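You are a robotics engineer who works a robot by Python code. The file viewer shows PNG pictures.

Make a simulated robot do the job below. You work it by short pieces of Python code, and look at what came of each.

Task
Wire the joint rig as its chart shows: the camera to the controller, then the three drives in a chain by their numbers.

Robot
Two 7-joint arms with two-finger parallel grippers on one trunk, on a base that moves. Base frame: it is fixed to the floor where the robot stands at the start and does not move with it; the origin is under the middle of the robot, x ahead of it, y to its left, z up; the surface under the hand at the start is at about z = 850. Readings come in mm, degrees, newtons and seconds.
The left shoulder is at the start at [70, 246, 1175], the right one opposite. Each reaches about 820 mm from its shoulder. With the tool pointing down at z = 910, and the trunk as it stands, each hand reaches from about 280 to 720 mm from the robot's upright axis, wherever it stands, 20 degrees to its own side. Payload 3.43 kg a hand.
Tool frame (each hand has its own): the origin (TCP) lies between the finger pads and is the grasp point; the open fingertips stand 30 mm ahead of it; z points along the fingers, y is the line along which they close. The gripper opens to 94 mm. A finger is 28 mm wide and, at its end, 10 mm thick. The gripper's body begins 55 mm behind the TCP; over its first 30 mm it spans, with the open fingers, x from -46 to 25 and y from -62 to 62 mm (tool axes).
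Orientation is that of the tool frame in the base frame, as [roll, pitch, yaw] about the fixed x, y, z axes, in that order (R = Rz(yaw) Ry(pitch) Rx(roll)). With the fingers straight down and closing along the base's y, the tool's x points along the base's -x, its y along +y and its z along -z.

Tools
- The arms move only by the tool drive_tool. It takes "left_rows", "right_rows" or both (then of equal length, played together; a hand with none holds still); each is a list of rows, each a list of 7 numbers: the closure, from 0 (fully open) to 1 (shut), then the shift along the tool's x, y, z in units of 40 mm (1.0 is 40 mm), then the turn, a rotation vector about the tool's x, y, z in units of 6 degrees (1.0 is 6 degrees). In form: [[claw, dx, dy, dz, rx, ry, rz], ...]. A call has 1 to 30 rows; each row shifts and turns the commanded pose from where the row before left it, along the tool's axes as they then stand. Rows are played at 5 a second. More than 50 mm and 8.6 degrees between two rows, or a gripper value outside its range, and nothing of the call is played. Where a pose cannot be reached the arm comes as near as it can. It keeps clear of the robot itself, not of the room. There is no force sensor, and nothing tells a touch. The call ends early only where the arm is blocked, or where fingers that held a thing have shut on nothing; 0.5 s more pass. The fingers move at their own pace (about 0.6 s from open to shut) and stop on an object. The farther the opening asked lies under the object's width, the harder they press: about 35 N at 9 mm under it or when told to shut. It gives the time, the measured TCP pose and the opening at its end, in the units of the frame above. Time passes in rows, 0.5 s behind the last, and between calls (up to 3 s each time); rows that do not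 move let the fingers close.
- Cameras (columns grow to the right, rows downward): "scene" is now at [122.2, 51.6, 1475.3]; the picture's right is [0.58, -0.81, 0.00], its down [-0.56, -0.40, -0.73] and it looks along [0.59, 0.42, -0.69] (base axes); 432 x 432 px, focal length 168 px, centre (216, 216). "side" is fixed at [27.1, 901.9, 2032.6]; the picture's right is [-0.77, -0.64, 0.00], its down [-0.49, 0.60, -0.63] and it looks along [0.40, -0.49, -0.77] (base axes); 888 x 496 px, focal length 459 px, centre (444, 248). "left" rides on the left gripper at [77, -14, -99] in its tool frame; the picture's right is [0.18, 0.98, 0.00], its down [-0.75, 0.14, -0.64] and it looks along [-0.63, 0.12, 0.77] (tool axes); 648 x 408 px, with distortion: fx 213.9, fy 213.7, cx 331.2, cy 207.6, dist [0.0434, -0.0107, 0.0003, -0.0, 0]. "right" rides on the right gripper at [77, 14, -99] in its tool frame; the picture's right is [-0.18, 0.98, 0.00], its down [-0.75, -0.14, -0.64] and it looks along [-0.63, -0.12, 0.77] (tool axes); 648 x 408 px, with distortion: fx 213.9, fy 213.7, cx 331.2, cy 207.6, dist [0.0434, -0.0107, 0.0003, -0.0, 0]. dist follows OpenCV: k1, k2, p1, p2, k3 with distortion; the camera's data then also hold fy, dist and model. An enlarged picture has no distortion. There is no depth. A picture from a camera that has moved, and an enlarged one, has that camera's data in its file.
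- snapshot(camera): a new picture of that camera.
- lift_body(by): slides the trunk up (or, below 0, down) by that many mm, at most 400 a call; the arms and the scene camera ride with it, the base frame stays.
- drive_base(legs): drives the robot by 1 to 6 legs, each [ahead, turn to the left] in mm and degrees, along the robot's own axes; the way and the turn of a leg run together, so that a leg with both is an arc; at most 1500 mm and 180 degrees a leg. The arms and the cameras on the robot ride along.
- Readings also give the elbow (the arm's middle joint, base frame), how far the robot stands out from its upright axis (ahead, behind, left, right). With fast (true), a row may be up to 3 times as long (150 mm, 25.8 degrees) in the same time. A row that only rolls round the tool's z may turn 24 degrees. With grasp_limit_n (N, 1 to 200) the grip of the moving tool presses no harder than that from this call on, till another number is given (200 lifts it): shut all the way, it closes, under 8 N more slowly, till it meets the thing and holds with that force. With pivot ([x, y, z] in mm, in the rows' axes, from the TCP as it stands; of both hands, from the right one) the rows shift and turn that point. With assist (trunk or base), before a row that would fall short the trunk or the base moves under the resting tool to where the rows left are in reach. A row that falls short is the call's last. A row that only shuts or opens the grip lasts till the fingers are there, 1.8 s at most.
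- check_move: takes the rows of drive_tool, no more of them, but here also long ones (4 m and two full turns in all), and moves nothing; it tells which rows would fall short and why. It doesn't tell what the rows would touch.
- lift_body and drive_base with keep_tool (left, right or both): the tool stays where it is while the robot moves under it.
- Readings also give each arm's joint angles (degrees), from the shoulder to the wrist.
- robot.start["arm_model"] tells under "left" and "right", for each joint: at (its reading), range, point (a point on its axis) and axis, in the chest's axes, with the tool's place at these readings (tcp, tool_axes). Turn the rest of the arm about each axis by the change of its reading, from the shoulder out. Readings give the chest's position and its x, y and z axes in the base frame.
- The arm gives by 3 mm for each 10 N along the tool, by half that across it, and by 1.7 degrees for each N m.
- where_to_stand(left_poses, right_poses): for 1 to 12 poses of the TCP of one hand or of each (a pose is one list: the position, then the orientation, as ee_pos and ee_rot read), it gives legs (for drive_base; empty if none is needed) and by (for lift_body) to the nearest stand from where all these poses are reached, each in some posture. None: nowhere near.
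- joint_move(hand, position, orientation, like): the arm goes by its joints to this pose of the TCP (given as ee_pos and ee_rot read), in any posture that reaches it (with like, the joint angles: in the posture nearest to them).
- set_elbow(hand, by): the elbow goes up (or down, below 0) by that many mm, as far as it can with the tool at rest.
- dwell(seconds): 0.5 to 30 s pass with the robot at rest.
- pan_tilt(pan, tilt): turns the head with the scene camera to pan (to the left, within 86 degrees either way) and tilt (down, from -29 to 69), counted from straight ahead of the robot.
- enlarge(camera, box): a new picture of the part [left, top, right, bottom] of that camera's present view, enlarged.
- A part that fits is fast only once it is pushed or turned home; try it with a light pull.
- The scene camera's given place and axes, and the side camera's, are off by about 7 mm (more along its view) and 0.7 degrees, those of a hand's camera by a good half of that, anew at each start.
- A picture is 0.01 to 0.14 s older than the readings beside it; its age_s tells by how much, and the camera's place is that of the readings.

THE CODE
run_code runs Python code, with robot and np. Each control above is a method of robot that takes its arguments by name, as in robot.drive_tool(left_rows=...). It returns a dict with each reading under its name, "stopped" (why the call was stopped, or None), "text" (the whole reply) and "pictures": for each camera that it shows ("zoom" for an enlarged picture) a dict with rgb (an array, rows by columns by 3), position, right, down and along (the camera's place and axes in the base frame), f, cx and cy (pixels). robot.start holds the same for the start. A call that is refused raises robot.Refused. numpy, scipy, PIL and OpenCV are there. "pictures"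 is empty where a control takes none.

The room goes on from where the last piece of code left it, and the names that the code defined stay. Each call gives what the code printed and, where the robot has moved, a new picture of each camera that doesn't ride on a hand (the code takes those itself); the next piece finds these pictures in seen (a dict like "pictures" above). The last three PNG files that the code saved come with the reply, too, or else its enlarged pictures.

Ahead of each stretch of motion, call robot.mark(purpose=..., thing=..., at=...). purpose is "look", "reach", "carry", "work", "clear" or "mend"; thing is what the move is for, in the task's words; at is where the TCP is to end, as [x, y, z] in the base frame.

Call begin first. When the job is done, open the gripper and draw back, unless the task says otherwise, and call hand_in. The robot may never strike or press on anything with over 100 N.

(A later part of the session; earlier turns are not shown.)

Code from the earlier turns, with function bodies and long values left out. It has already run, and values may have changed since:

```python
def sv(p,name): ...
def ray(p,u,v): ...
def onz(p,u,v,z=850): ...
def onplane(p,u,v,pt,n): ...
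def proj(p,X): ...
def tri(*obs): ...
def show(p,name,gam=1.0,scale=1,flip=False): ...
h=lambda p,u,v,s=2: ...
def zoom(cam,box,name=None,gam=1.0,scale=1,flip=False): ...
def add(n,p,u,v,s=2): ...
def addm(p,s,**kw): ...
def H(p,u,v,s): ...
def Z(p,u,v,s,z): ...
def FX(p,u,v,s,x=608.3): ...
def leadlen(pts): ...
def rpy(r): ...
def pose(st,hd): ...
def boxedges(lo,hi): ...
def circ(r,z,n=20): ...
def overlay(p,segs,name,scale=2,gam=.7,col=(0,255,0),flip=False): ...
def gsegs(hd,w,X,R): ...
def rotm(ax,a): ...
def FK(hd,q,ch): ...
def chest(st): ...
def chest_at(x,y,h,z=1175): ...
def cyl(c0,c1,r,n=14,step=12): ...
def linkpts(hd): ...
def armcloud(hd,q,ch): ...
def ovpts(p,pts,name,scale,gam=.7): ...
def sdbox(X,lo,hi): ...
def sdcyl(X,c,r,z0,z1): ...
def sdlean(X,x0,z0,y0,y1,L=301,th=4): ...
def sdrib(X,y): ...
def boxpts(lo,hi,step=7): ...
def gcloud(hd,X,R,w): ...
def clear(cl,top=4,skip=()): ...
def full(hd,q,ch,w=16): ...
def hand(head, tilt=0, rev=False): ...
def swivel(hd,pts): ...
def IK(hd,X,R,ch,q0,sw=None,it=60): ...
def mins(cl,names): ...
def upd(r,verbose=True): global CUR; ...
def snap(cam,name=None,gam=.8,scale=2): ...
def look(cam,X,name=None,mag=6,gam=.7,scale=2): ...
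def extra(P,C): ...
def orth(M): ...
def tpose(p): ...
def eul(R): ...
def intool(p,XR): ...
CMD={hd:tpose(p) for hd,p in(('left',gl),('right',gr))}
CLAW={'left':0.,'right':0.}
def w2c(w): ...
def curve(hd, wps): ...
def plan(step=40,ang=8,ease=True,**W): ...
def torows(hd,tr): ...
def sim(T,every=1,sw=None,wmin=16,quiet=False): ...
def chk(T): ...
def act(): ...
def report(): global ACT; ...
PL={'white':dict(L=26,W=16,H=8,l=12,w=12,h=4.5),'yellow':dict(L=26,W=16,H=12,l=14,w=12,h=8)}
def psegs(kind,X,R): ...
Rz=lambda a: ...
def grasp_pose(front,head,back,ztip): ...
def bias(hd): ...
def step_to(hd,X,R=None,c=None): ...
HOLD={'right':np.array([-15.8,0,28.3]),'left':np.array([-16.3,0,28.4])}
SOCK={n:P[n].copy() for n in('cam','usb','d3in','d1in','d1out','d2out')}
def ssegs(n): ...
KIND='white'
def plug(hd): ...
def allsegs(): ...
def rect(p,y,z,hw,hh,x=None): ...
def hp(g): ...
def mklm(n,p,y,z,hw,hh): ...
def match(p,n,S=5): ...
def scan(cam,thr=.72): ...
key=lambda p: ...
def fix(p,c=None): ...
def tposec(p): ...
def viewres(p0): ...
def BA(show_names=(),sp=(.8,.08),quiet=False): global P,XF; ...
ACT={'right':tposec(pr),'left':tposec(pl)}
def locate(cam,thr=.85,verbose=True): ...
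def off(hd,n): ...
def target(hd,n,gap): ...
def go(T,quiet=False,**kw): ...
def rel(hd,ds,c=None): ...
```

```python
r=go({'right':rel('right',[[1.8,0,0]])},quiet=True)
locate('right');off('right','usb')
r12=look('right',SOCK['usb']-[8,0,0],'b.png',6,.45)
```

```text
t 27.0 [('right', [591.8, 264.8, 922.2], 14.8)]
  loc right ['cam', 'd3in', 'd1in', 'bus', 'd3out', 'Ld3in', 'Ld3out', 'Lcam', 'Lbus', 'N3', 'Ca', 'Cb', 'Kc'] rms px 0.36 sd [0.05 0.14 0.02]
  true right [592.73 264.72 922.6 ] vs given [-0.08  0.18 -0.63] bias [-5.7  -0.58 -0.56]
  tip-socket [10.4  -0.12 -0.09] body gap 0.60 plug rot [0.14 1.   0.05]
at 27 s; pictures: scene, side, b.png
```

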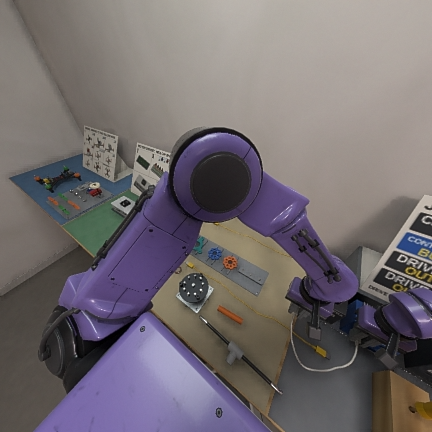

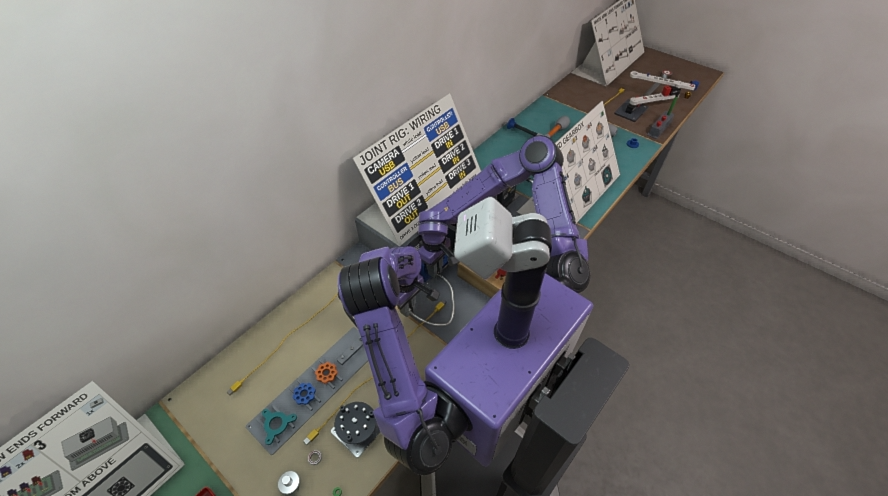

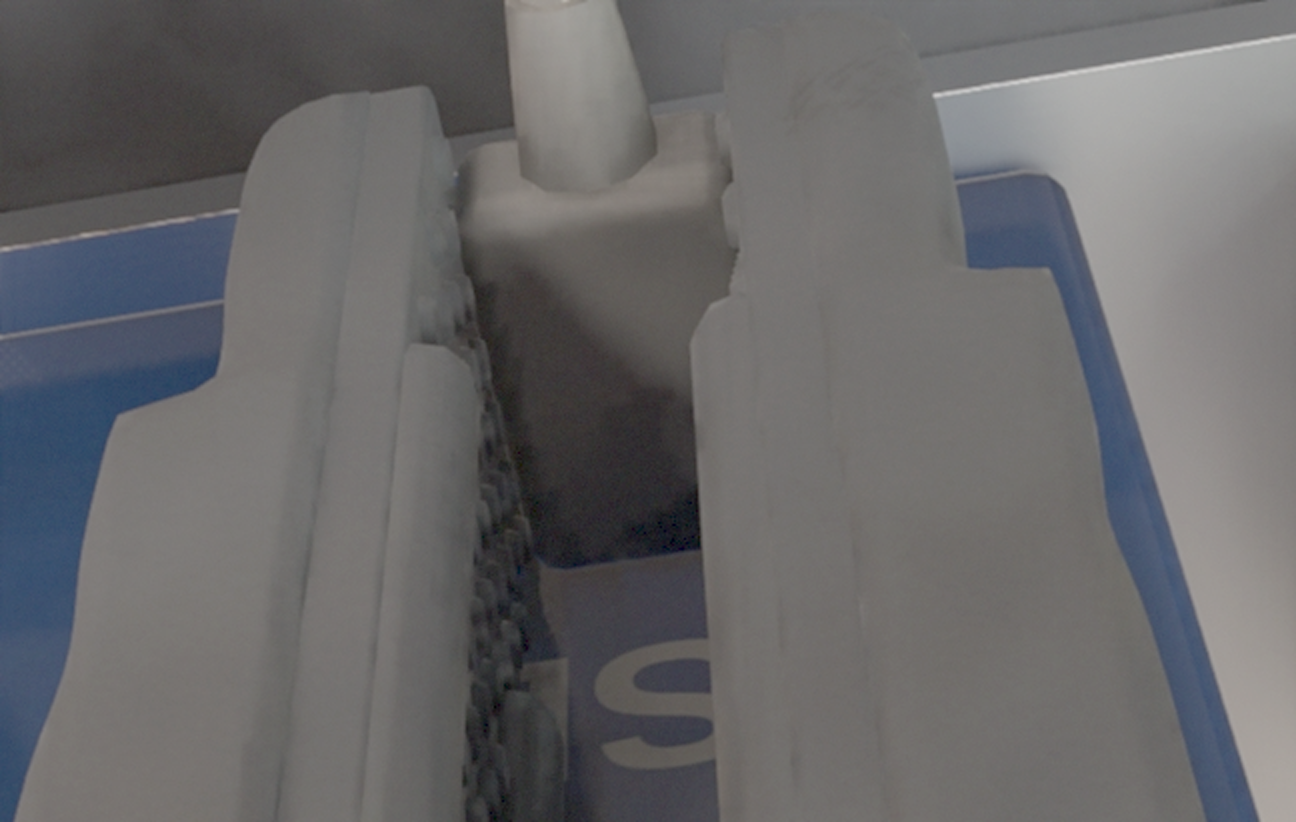

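```python
def relief(p,n,kind='white'):
    return
r=go({'right':rel('right',[[-4.6,0,0]])},quiet=True)
locate('right',verbose=False);off('right','usb');print(bias('right'))
la=look('left',SOCK['usb']-[20,0,0],'a.png',6,.45)
r=go({'right':rel('right',[[0,0,0],[0,0,0],[-2,0,0],[-4,0,0]])},quiet=True,grasp_limit_n=2)
locate('right',verbose=False);off('right','usb');print(bias('right'))
lb=look('left',SOCK['usb']-[20,0,0],'b.png',6,.45)
r12=look('right',SOCK['usb']-[8,0,0],None,6,.45);overlay(r12,psegs('white',SOCK['usb']-[.6,0,0],np.eye(3)),'c.png',gam=.45)
```

```text
t 27.6 [('right', [591.6, 264.8, 922.0], 14.8)]
  tip-socket [10.48 -0.1  -0.06] body gap 0.52 plug rot [0.09 0.66 0.09]
[-1.18 -0.56 -0.68]
t 28.6 [('right', [593.0, 265.1, 923.1], 15.8)]
  tip-socket [11.85 -0.17  0.97] body gap -0.85 plug rot [ 0.06 -0.32  0.13]
[ 3.72 -0.63 -0.1 ]
at 29 s; pictures: scene, side, a.png, b.png, c.png
```

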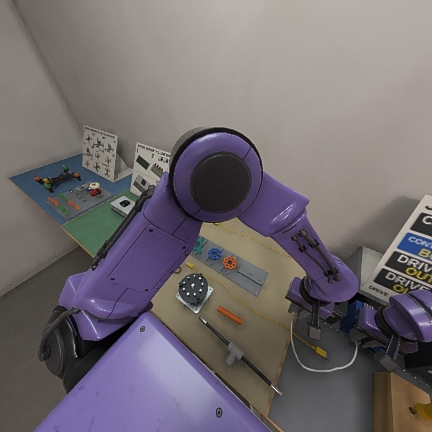

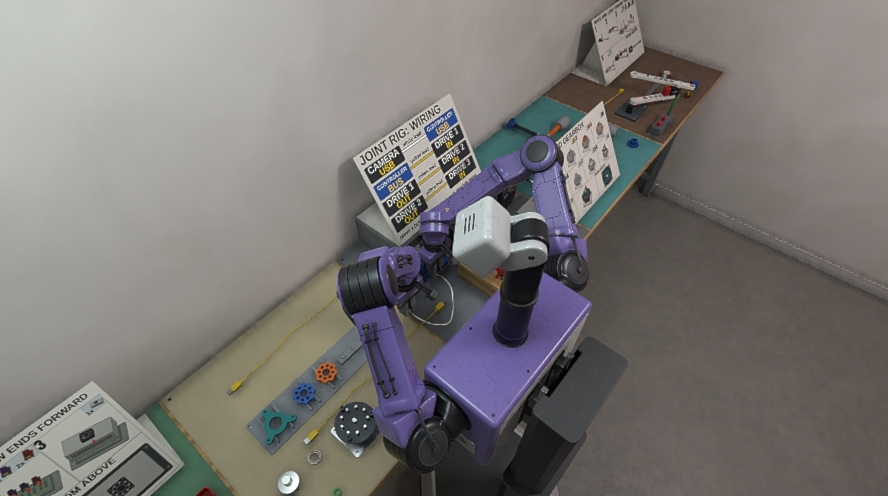

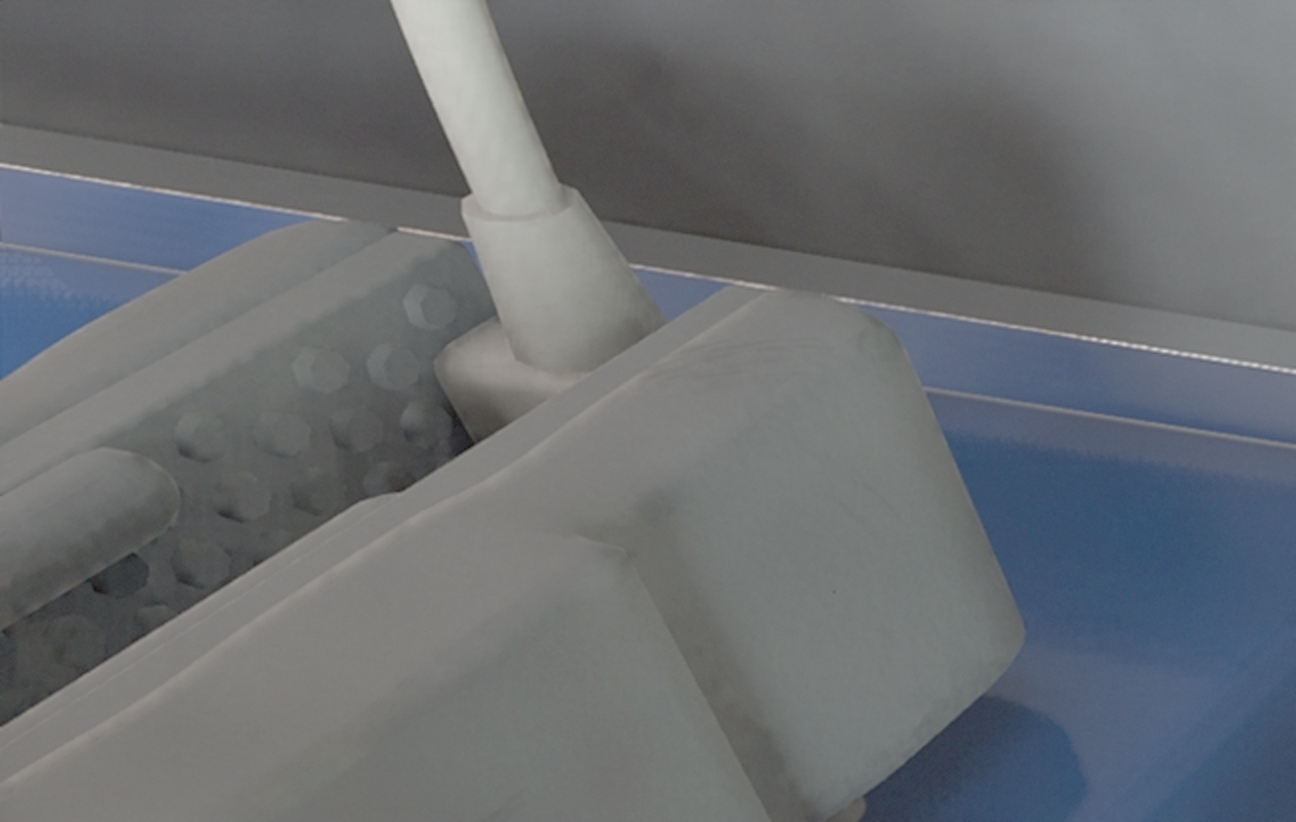

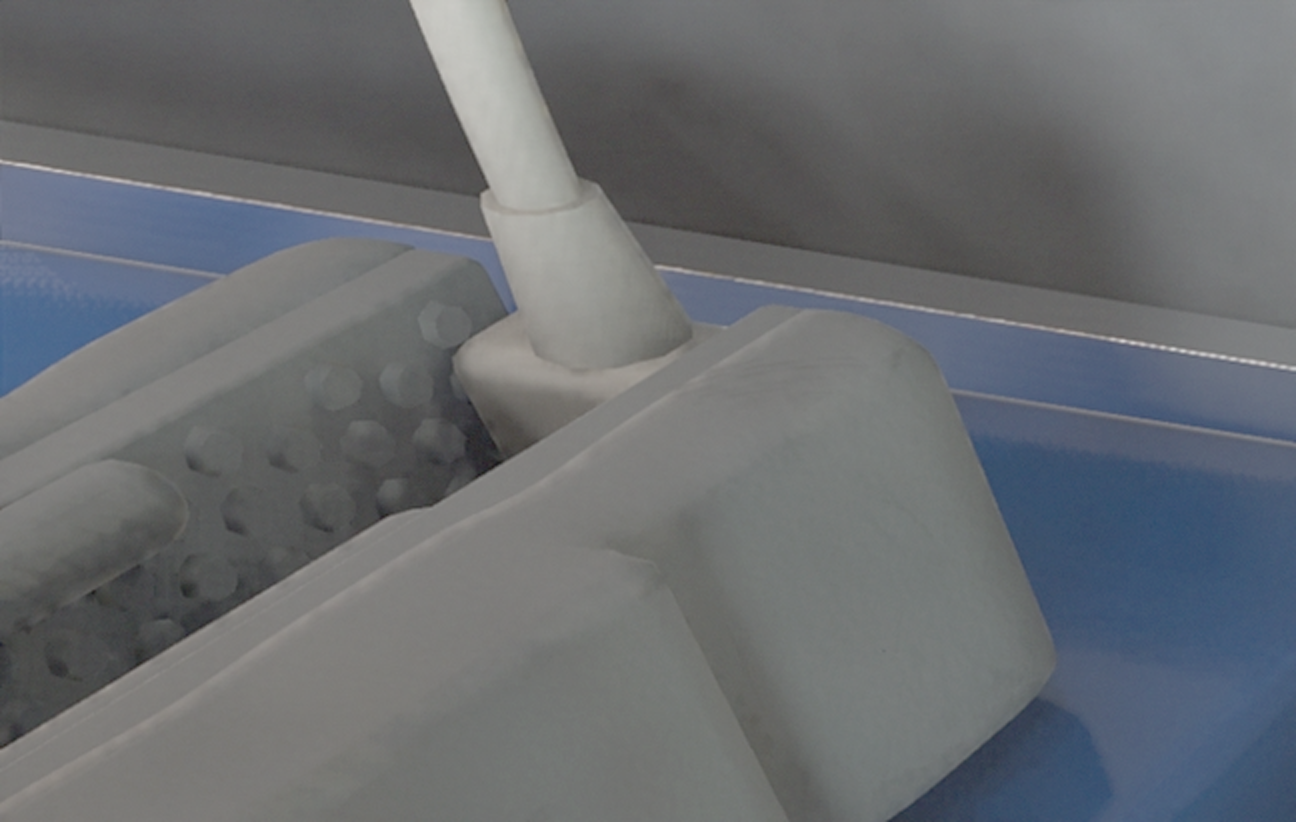

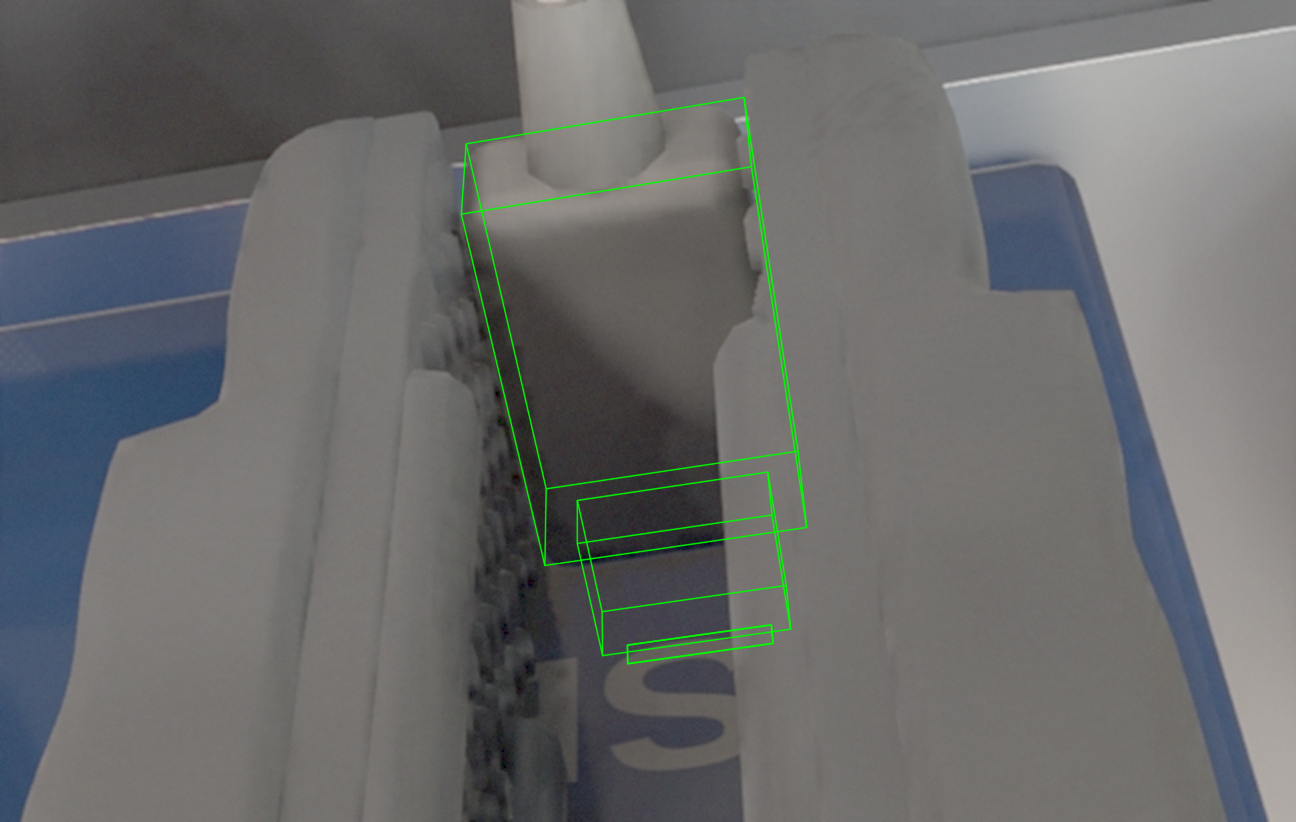

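```python
r=go({'right':rel('right',[[-1,0,0],[-2,0,0],[-3,0,0]])},quiet=True)
locate('right',verbose=False);off('right','usb');print(bias('right'))
r12=look('right',SOCK['usb']-[8,0,0],None,6,.45);overlay(r12,psegs('white',SOCK['usb']-[.6,0,0],np.eye(3)),'c.png',gam=.45)
```

```text
t 29.7 [('right', [590.4, 264.9, 924.1], 15.9)]
  tip-socket [ 9.05 -0.15  1.42] body gap 1.95 plug rot [ 0.1  -0.36  0.13]
[ 3.9  -0.63  0.34]
at 30 s; pictures: scene, side, c.png
```

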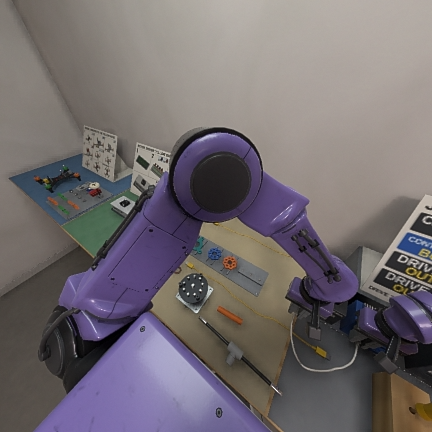

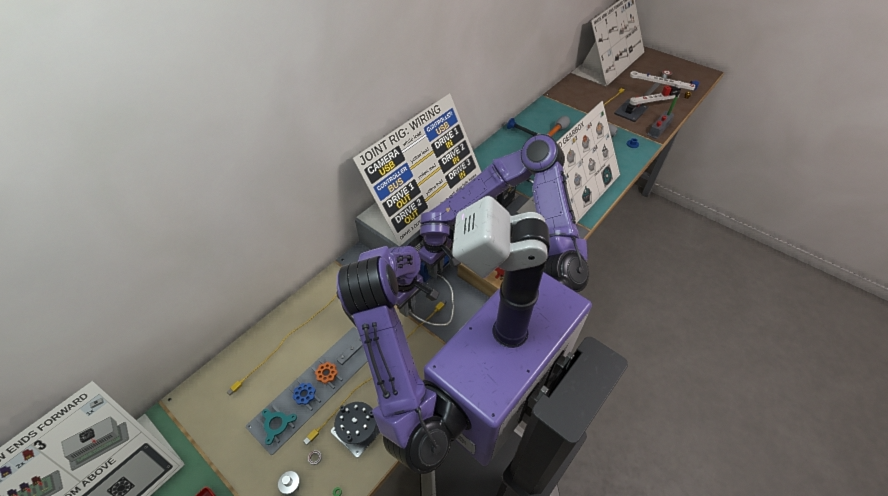

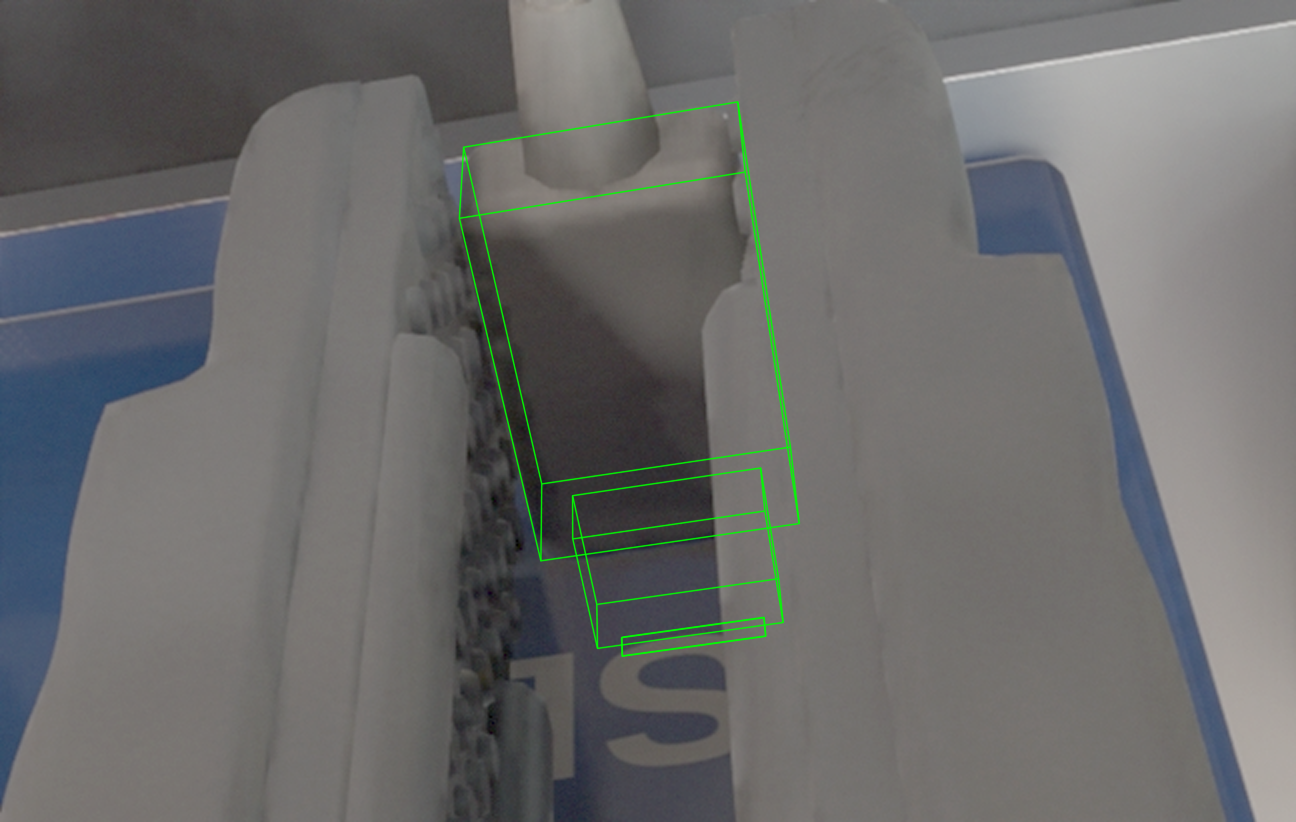

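```python
del HOLD['right'];DONE={'usb':'white'}
def allsegs(): return sum([ssegs(n) for n in SOCK if n not in DONE],[])+sum([psegs(KIND,*plug(hd)) for hd in HOLD],[])+sum([psegs(k,SOCK[n]-[.6,0,0],np.eye(3))[:12] for n,k in DONE.items()],[])
HOLD['left']=np.array([-15.9,0,27.7])
locate('left')
l13=look('left',plug('left')[0]-[10,0,0],None,5);overlay(l13,allsegs(),'a.png',gam=.5)
X,R=target('left','cam',11+3)
def pre(T,**cl):
    # rows that only work the grip come first
    for hd in T:
        if hd in cl: T[hd]=[(x,r,cl[hd]) for x,r,c in T[hd]]
        T[hd]=[(CMD[hd][0],CMD[hd][1],cl.get(hd,CLAW[hd]))]+T[hd]
    return T
c0=CMD['right'][0]
T=pre(plan(step=30,right=[(c0+[-6,0,25],None,None),([572,235,990],None,None),([570,190,1010],None,None),([570,190,1010],None,None)],
   left=[([555,432,953],None,None),([558,405,940],None,None),([566,355,925],None,None),(X+[.5,0,.5],None,None)]),right=w2c(30))
sim(T)
```

```text
loc left ['cam', 'Lcam', 'Ca', 'Cb'] rms px 0.09 sd [0.27 0.25 0.31]
  true left [551.61 434.73 953.8 ] vs given [ 0.04 -0.55  0.78] bias [-3.39 -0.27 -1.2 ]
 0 | l [555 435 955] e0 j7 72 sw 15 [(50.6, 'fing', 'camera'), (67.1, 'body', 'camera')] | r [587 265 923] e0 j7 -140 sw 51 [(5.7, 'fing', 'ctrl'), (21.2, 'body', 'ctrl')] | arms 74
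 1 | l [555 433 954] e0 j7 72 sw 15 [(49.5, 'fing', 'camera'), (65.8, 'body', 'camera')] | r [583 265 940] e0 j7 -142 sw 51 [(9.9, 'fing', 'ctrl'), (22.9, 'fing', 'camera')] | arms 72
 2 | l [556 424 949] e0 j7 73 sw 15 [(43.2, 'fing', 'camera'), (60.4, 'body', 'camera')] | r [577 257 967] e0 j7 -145 sw 52 [(16.0, 'fing', 'ctrl'), (33.2, 'fing', 'block')] | arms 71
 3 | l [558 407 941] e0 j7 74 sw 15 [(35.2, 'fing', 'camera'), (52.0, 'body', 'camera')] | r [572 237 988] e0 j7 -150 sw 54 [(22.8, 'fing', 'ctrl'), (36.0, 'body', 'ysd')] | arms 74
 4 | l [561 381 932] e0 j7 75 sw 15 [(31.6, 'fing', 'camera'), (36.6, 'body', 'camera')] | r [ 571  211 1002] e0 j7 -156 sw 56 [(30.8, 'fing', 'ctrl'), (32.2, 'body', 'ysd')] | arms 77
 5 | l [567 353 925] e0 j7 81 sw 21 [(25.1, 'fing', 'camera'), (25.7, 'body', 'camera')] | r [ 570  190 1010] e0 j7 -160 sw 57 [(35.1, 'body', 'ysd'), (35.9, 'fing', 'ctrl')] | arms 74
 6 | l [579 347 923] e0 j7 82 sw 24 [(13.9, 'fing', 'camera'), (21.3, 'body', 'camera')] | r [ 570  190 1010] e0 j7 -160 sw 57 [(35.1, 'body', 'ysd'), (35.9, 'fing', 'ctrl')] | arms 68
at 30 s; pictures: a.png
```

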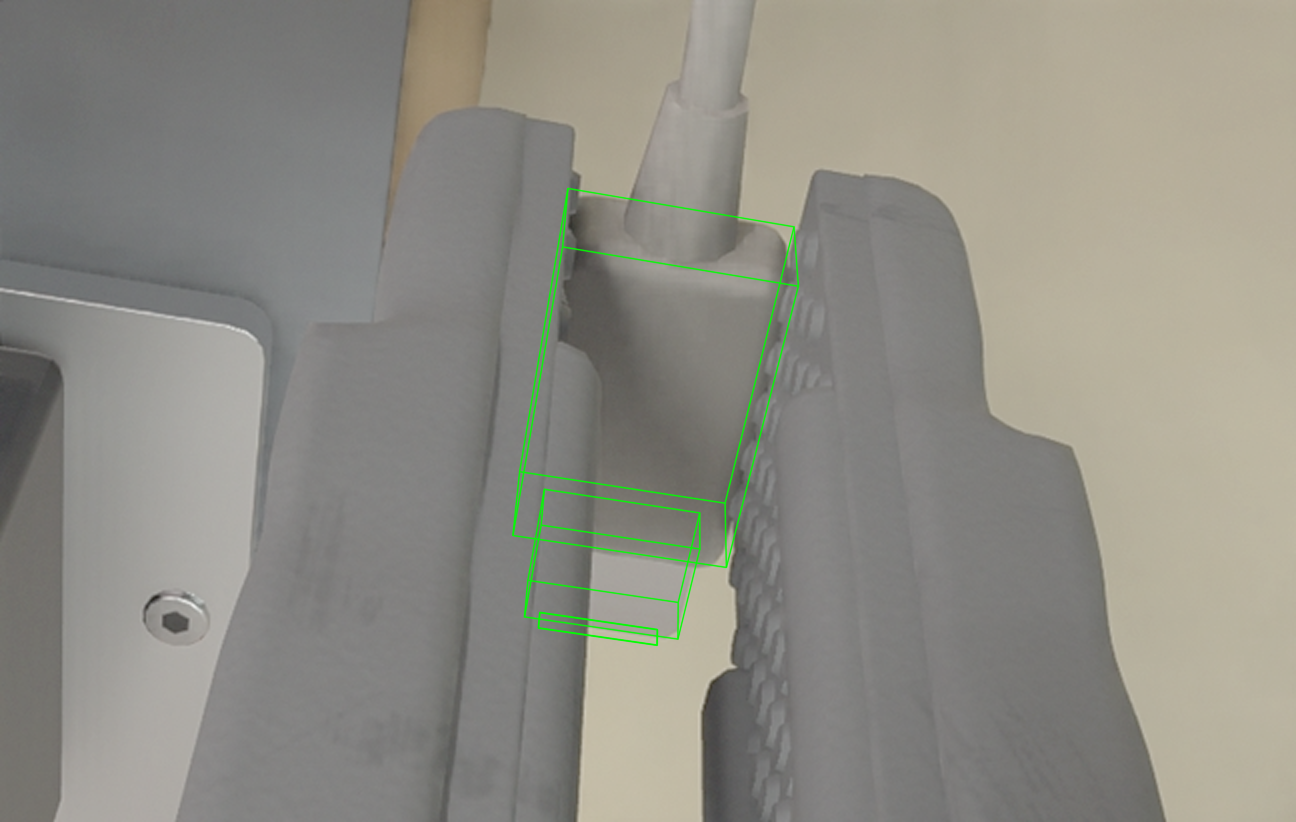

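```python
X,R=target('left','cam',11+3.5)
T=pre(plan(step=28,right=[(c0+[-6,0,25],None,None),([572,235,990],None,None),([570,195,1005],None,None),([570,195,1005],None,None)],
   left=[([555,432,953],None,None),([558,405,940],None,None),([566,355,925],None,None),(X+[.5,0,.5],None,None)]),right=w2c(30))
for hd in T: T[hd].append(T[hd][-1])
robot.mark(purpose='carry',thing='white lead, camera USB',at=list(map(float,X)))
r=go(T,grasp_limit_n=200)
pl=locate('left');pr=locate('right');off('left','cam')
l14=look('left',plug('left')[0]-[8,0,0],None,5);overlay(l14,allsegs(),'a.png',gam=.5)
r14=look('right',plug('left')[0]-[8,0,0],None,5);overlay(r14,allsegs(),'b.png',gam=.5)
```

```text
stopped: None t 32.9 base [161.4, 484.8, -1.4] chest [159.5, 481.8, 1174.4]
  left [575.5, 344.6, 925.0] [-179.9, -0.3, 179.9] w 14.6 q [109.2, -10.8, 60.9, 80.5, -42.0, -74.3, 101.5] sw 53
  right [572.8, 194.4, 1005.1] [-179.9, 0.1, -179.8] w 30.0 q [152.9, 53.4, 22.1, 123.4, 91.5, 76.9, -159.2] sw 57
  act left [575.52 346.35 923.42] err [-2.51 -0.77  0.21] rot err [-0.05  0.27  0.03] [(18.3, 'fing', 'camera'), (21.7, 'body', 'camera')]
  act right [ 572.3   194.75 1005.05] err [ 2.3  -0.25  0.05] rot err [-0.17 -0.   -0.04] [(30.6, 'fing', 'ctrl'), (33.9, 'body', 'ysd')]
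  loc left ['bus', 'Lusb', 'Lbus', 'Kb', 'Kc'] rms px 0.25 sd [0.12 0.18 0.19]
  true left [575.47 345.37 923.75] vs given [-0.05 -0.98  0.33] bias [-2.56 -1.75  0.54]
  loc right ['d3in', 'd1in', 'd1out', 'bus', 'd3out', 'Ld3in', 'Ld3out', 'Ld1in', 'Ld1out', 'Ld2in', 'Ld2out', 'Lusb', 'N3', 'N1', 'N2', 'Ka', 'Kc'] rms px 0.31 sd [0.07 0.2  0.07]
  true right [ 572.96  195.   1003.9 ] vs given [ 0.67  0.25 -1.15] bias [ 2.96  0.   -1.1 ]
  tip-socket [-5.67 -1.75  0.93] body gap 16.67 plug rot [-0.1   0.24  0.09]
at 33 s; pictures: scene, side, a.png, b.png
```

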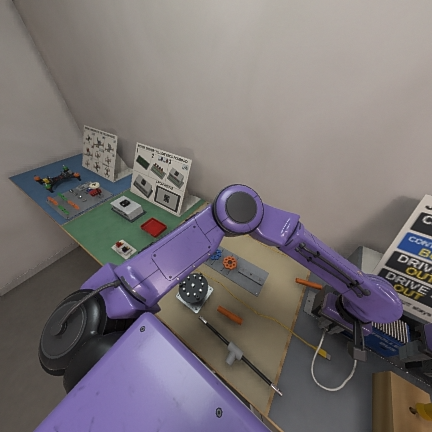

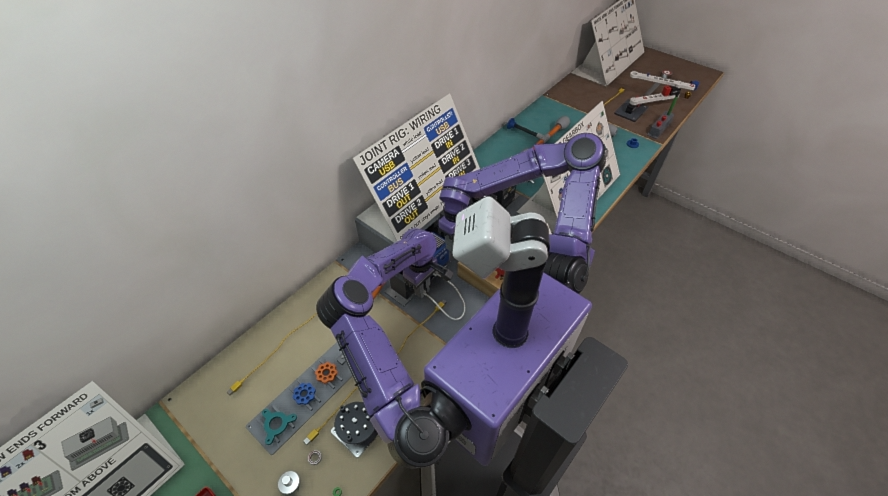

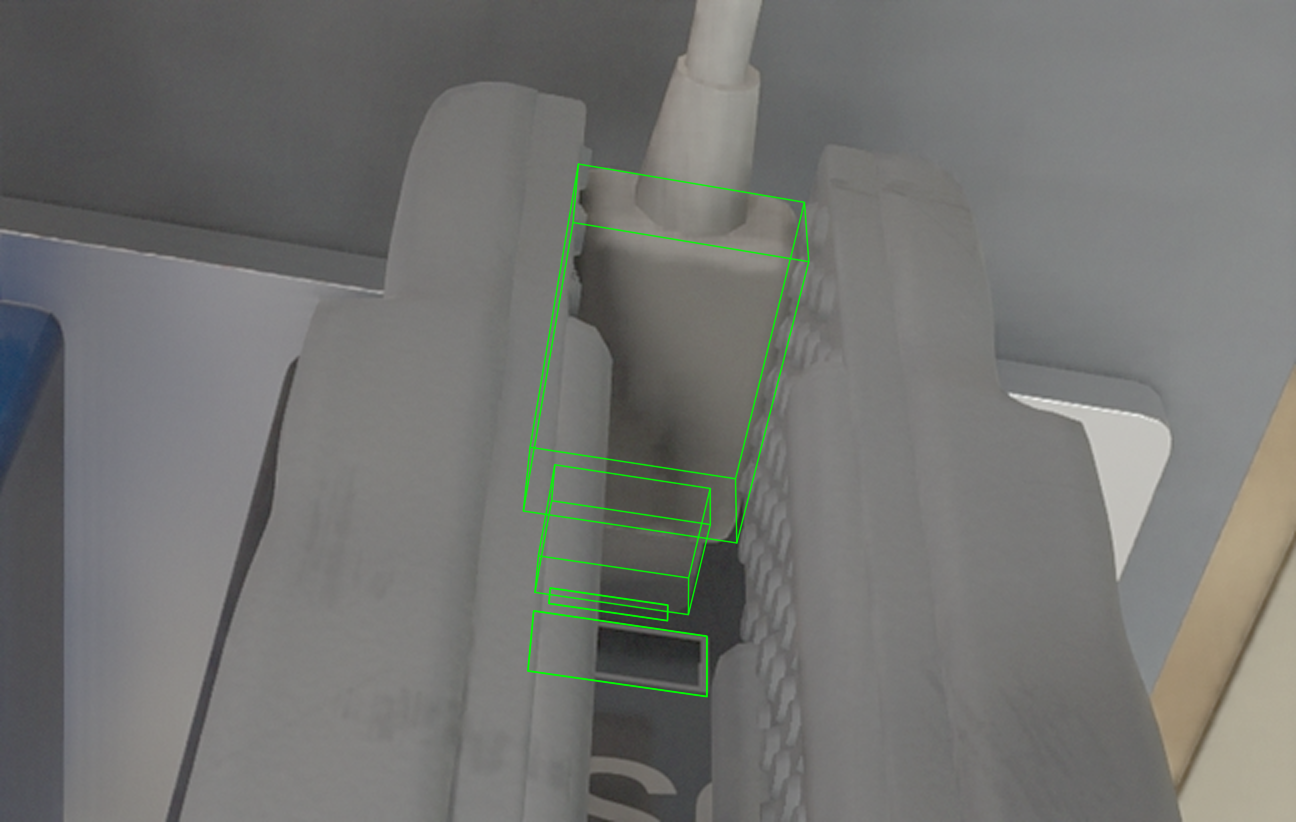

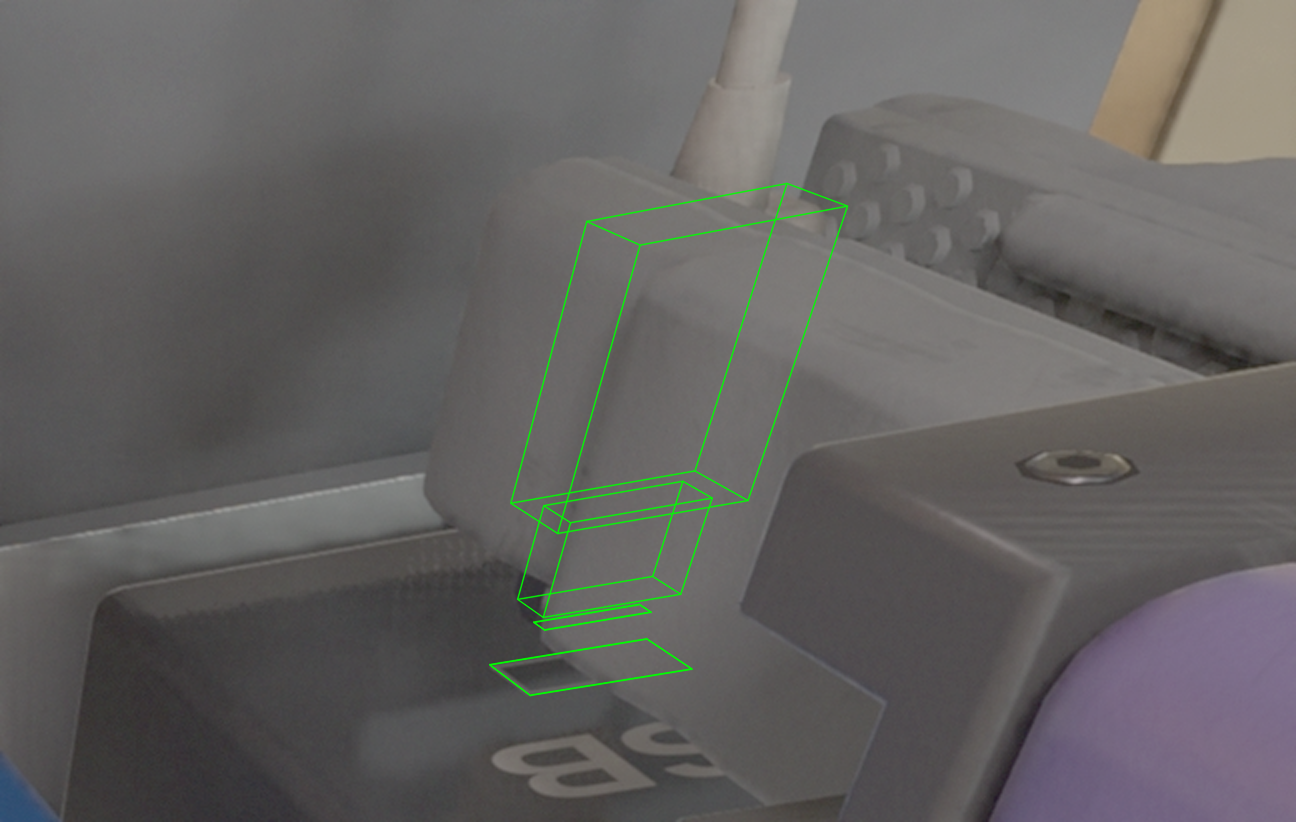

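```python
X,e=tri(H(l14,719,73,2),H(r14,750,82,2));re_=ACT['left'][1].T@(X-ACT['left'][0]);print('relief end',re_,e)
CMD['right']=(CMD['right'][0]+[.73,-.6,-.45],CMD['right'][1]);CMD['left']=(CMD['left'][0]+[-.98,-.24,-.35],CMD['left'][1])
HOLD['left']=np.array([re_[0]-35.1,re_[1],re_[2]+.3]);off('left','cam')
def pb(hd): b=bias(hd);return b-np.clip(b,-1,1)
def step_to(hd,X,R=None,c=None): return (np.array(X,float)-pb(hd),CMD[hd][1] if R is None else R,CLAW[hd] if c is None else c)
X,R=target('left','cam',11.5)
r=go({'left':[step_to('left',X-[2,0,0]),step_to('left',X)]},quiet=True)
pl=locate('left');off('left','cam')
```

```text
relief end [18.58 -0.01 28.26] [0.11, 0.11]
  tip-socket [-5.06 -1.77  0.06] body gap 16.06 plug rot [-0.1   0.24  0.09]
t 33.6 [('left', [578.4, 345.9, 923.5], 14.6)]
  loc left ['bus', 'Lusb', 'Lbus', 'Kb', 'Kc'] rms px 0.25 sd [0.12 0.18 0.18]
  true left [578.46 346.38 923.51] vs given [-0.04 -0.6   0.61] bias [-2.03 -1.26 -0.06]
  tip-socket [-2.05 -0.75 -0.16] body gap 13.05 plug rot [-0.09  0.2   0.09]
at 34 s; pictures: scene, side, 510_zoom.png, 512_zoom.png, 514_zoom.png
```

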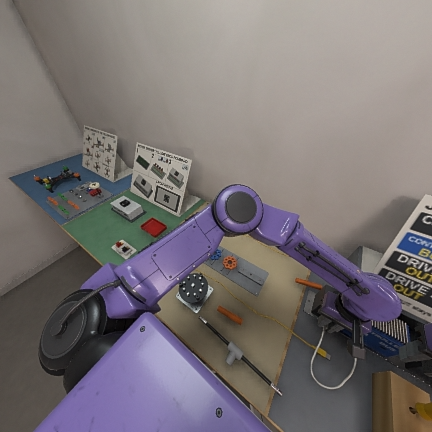

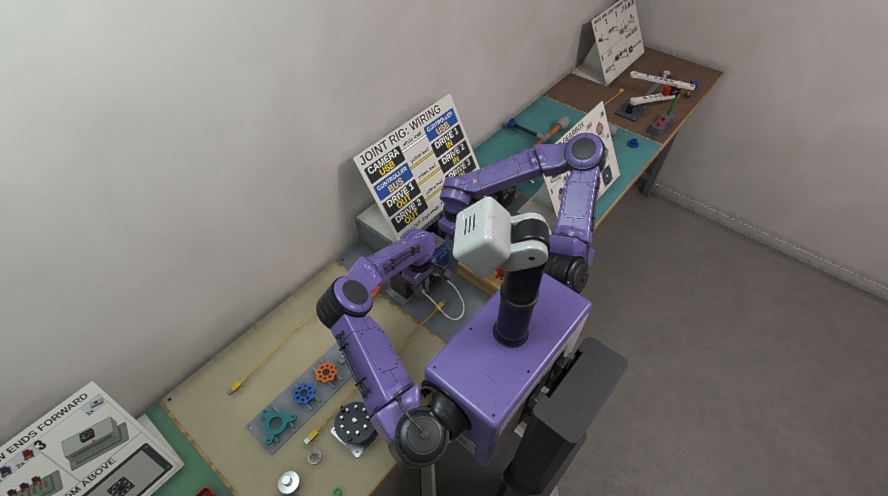

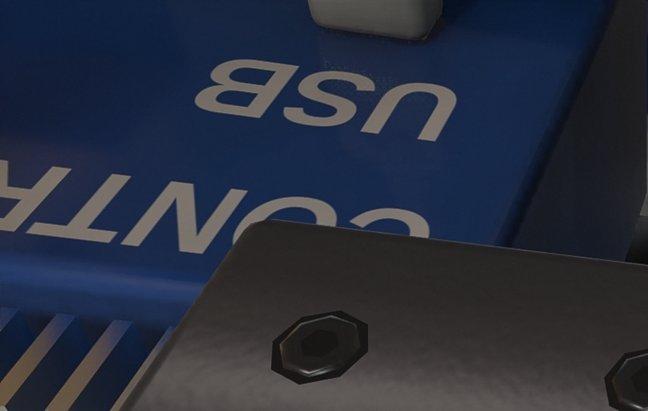

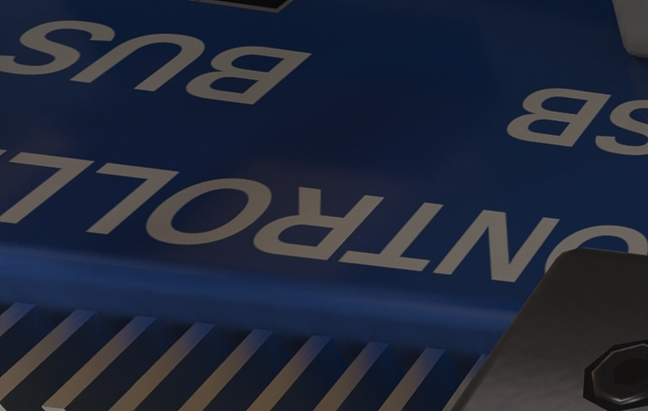

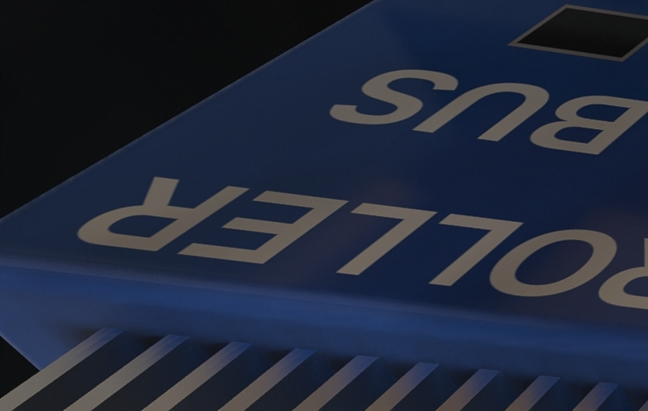

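```python
def step_to(hd,X,R=None,c=None): return (np.array(X,float)-bias(hd),CMD[hd][1] if R is None else R,CLAW[hd] if c is None else c)
def advance(hd,n,gaps,lat=1.,**kw):
    X,R=plug(hd);d=X+R[:,0]*PL[KIND]['l']*.7-SOCK[n];g0=SOCK[n][0]-X[0]
    r=go({hd:rel(hd,[[g0-g,-d[1]*lat,-d[2]*lat] for g in gaps])},quiet=True,**kw)
    locate(hd);off(hd,n)
def view(hd,n,name='a.png',ov=True,cam=None,gam=.45):
    z=look(cam or hd,SOCK[n]-[10,0,0],None,6)
    if ov: overlay(z,allsegs(),name,1.5,gam)
    else: show(z,name,gam,1.5)
    return z
robot.mark(purpose='work',thing='white lead, camera USB',at=list(map(float,target('left','cam',0)[0])))
advance('left','cam',[11.5,9,5.5]);z=view('left','cam',ov=False)
```

```text
t 34.6 [('left', [584.6, 347.6, 923.9], 14.6)]
  loc left ['bus', 'Lusb', 'Lbus', 'Ka', 'Kb', 'Kc'] rms px 0.28 sd [0.09 0.15 0.18]
  true left [584.52 347.6  923.41] vs given [-0.4   0.09  0.33] bias [-3.51 -0.79 -0.31]
  tip-socket [ 3.8   0.45 -0.46] body gap 7.20 plug rot [-0.09  0.63  0.04]
at 35 s; pictures: scene, side, a.png
```

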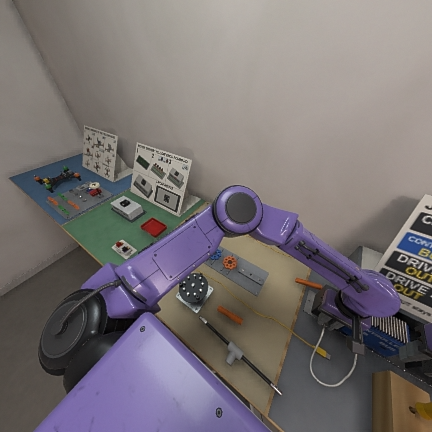

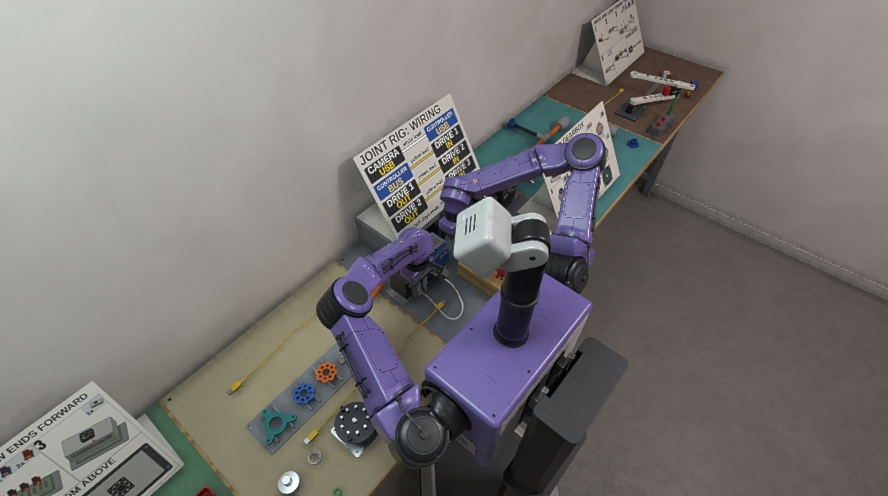

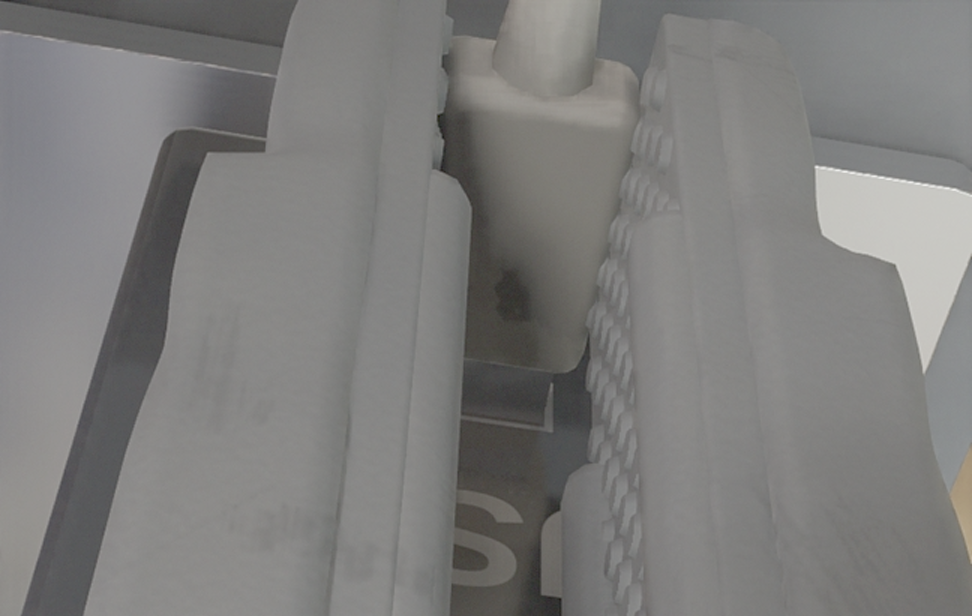

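```python
advance('left','cam',[4.5,1.5,-2.0]);z=view('left','cam',ov=False)
```

```text
t 35.7 [('left', [591.8, 347.2, 923.1], 14.6)]
  loc left ['bus', 'Lusb', 'Lbus', 'Ka', 'Kb'] rms px 0.34 sd [0.11 0.15 0.21]
  true left [590.54 347.07 923.59] vs given [-1.26 -0.31  1.23] bias [-6.7  -0.87 -0.55]
  tip-socket [ 9.62  0.   -0.46] body gap 1.37 plug rot [0.07 1.01 0.04]
at 36 s; pictures: scene, side, a.png
```

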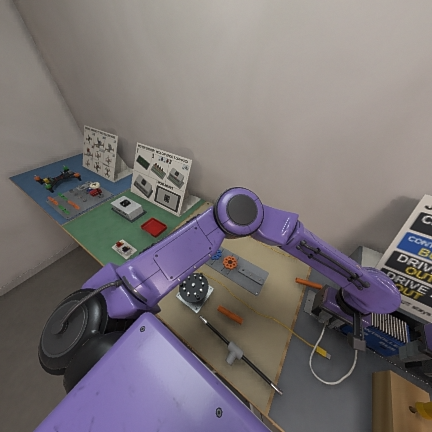

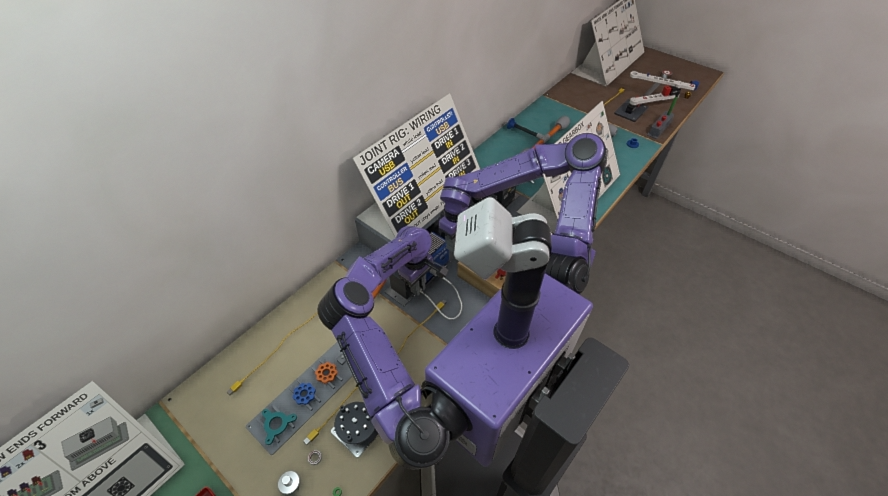

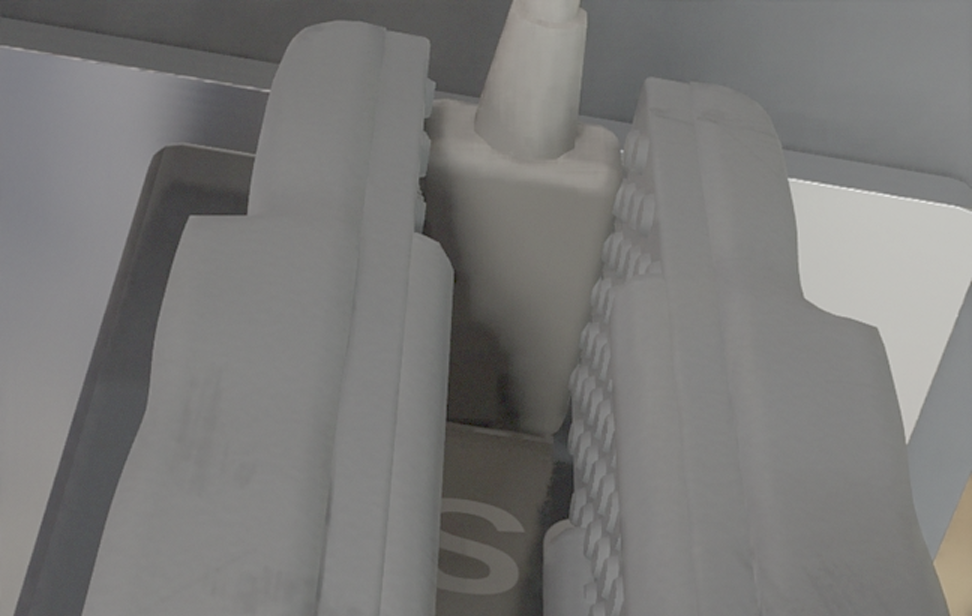

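```python
advance('left','cam',[0.3,-.8],lat=0.5);z=view('left','cam',ov=False)
```

```text
t 36.5 [('left', [592.0, 347.2, 923.2], 14.6)]
  loc left ['bus', 'Lusb', 'Lbus', 'Ka', 'Kb'] rms px 0.34 sd [0.11 0.18 0.19]
  true left [591.55 347.06 923.59] vs given [-0.12  0.58  0.94] bias [-7.85 -0.88 -0.76]
  tip-socket [10.54 -0.03 -0.55] body gap 0.46 plug rot [0.03 1.21 0.03]
at 36 s; pictures: scene, side, a.png
```

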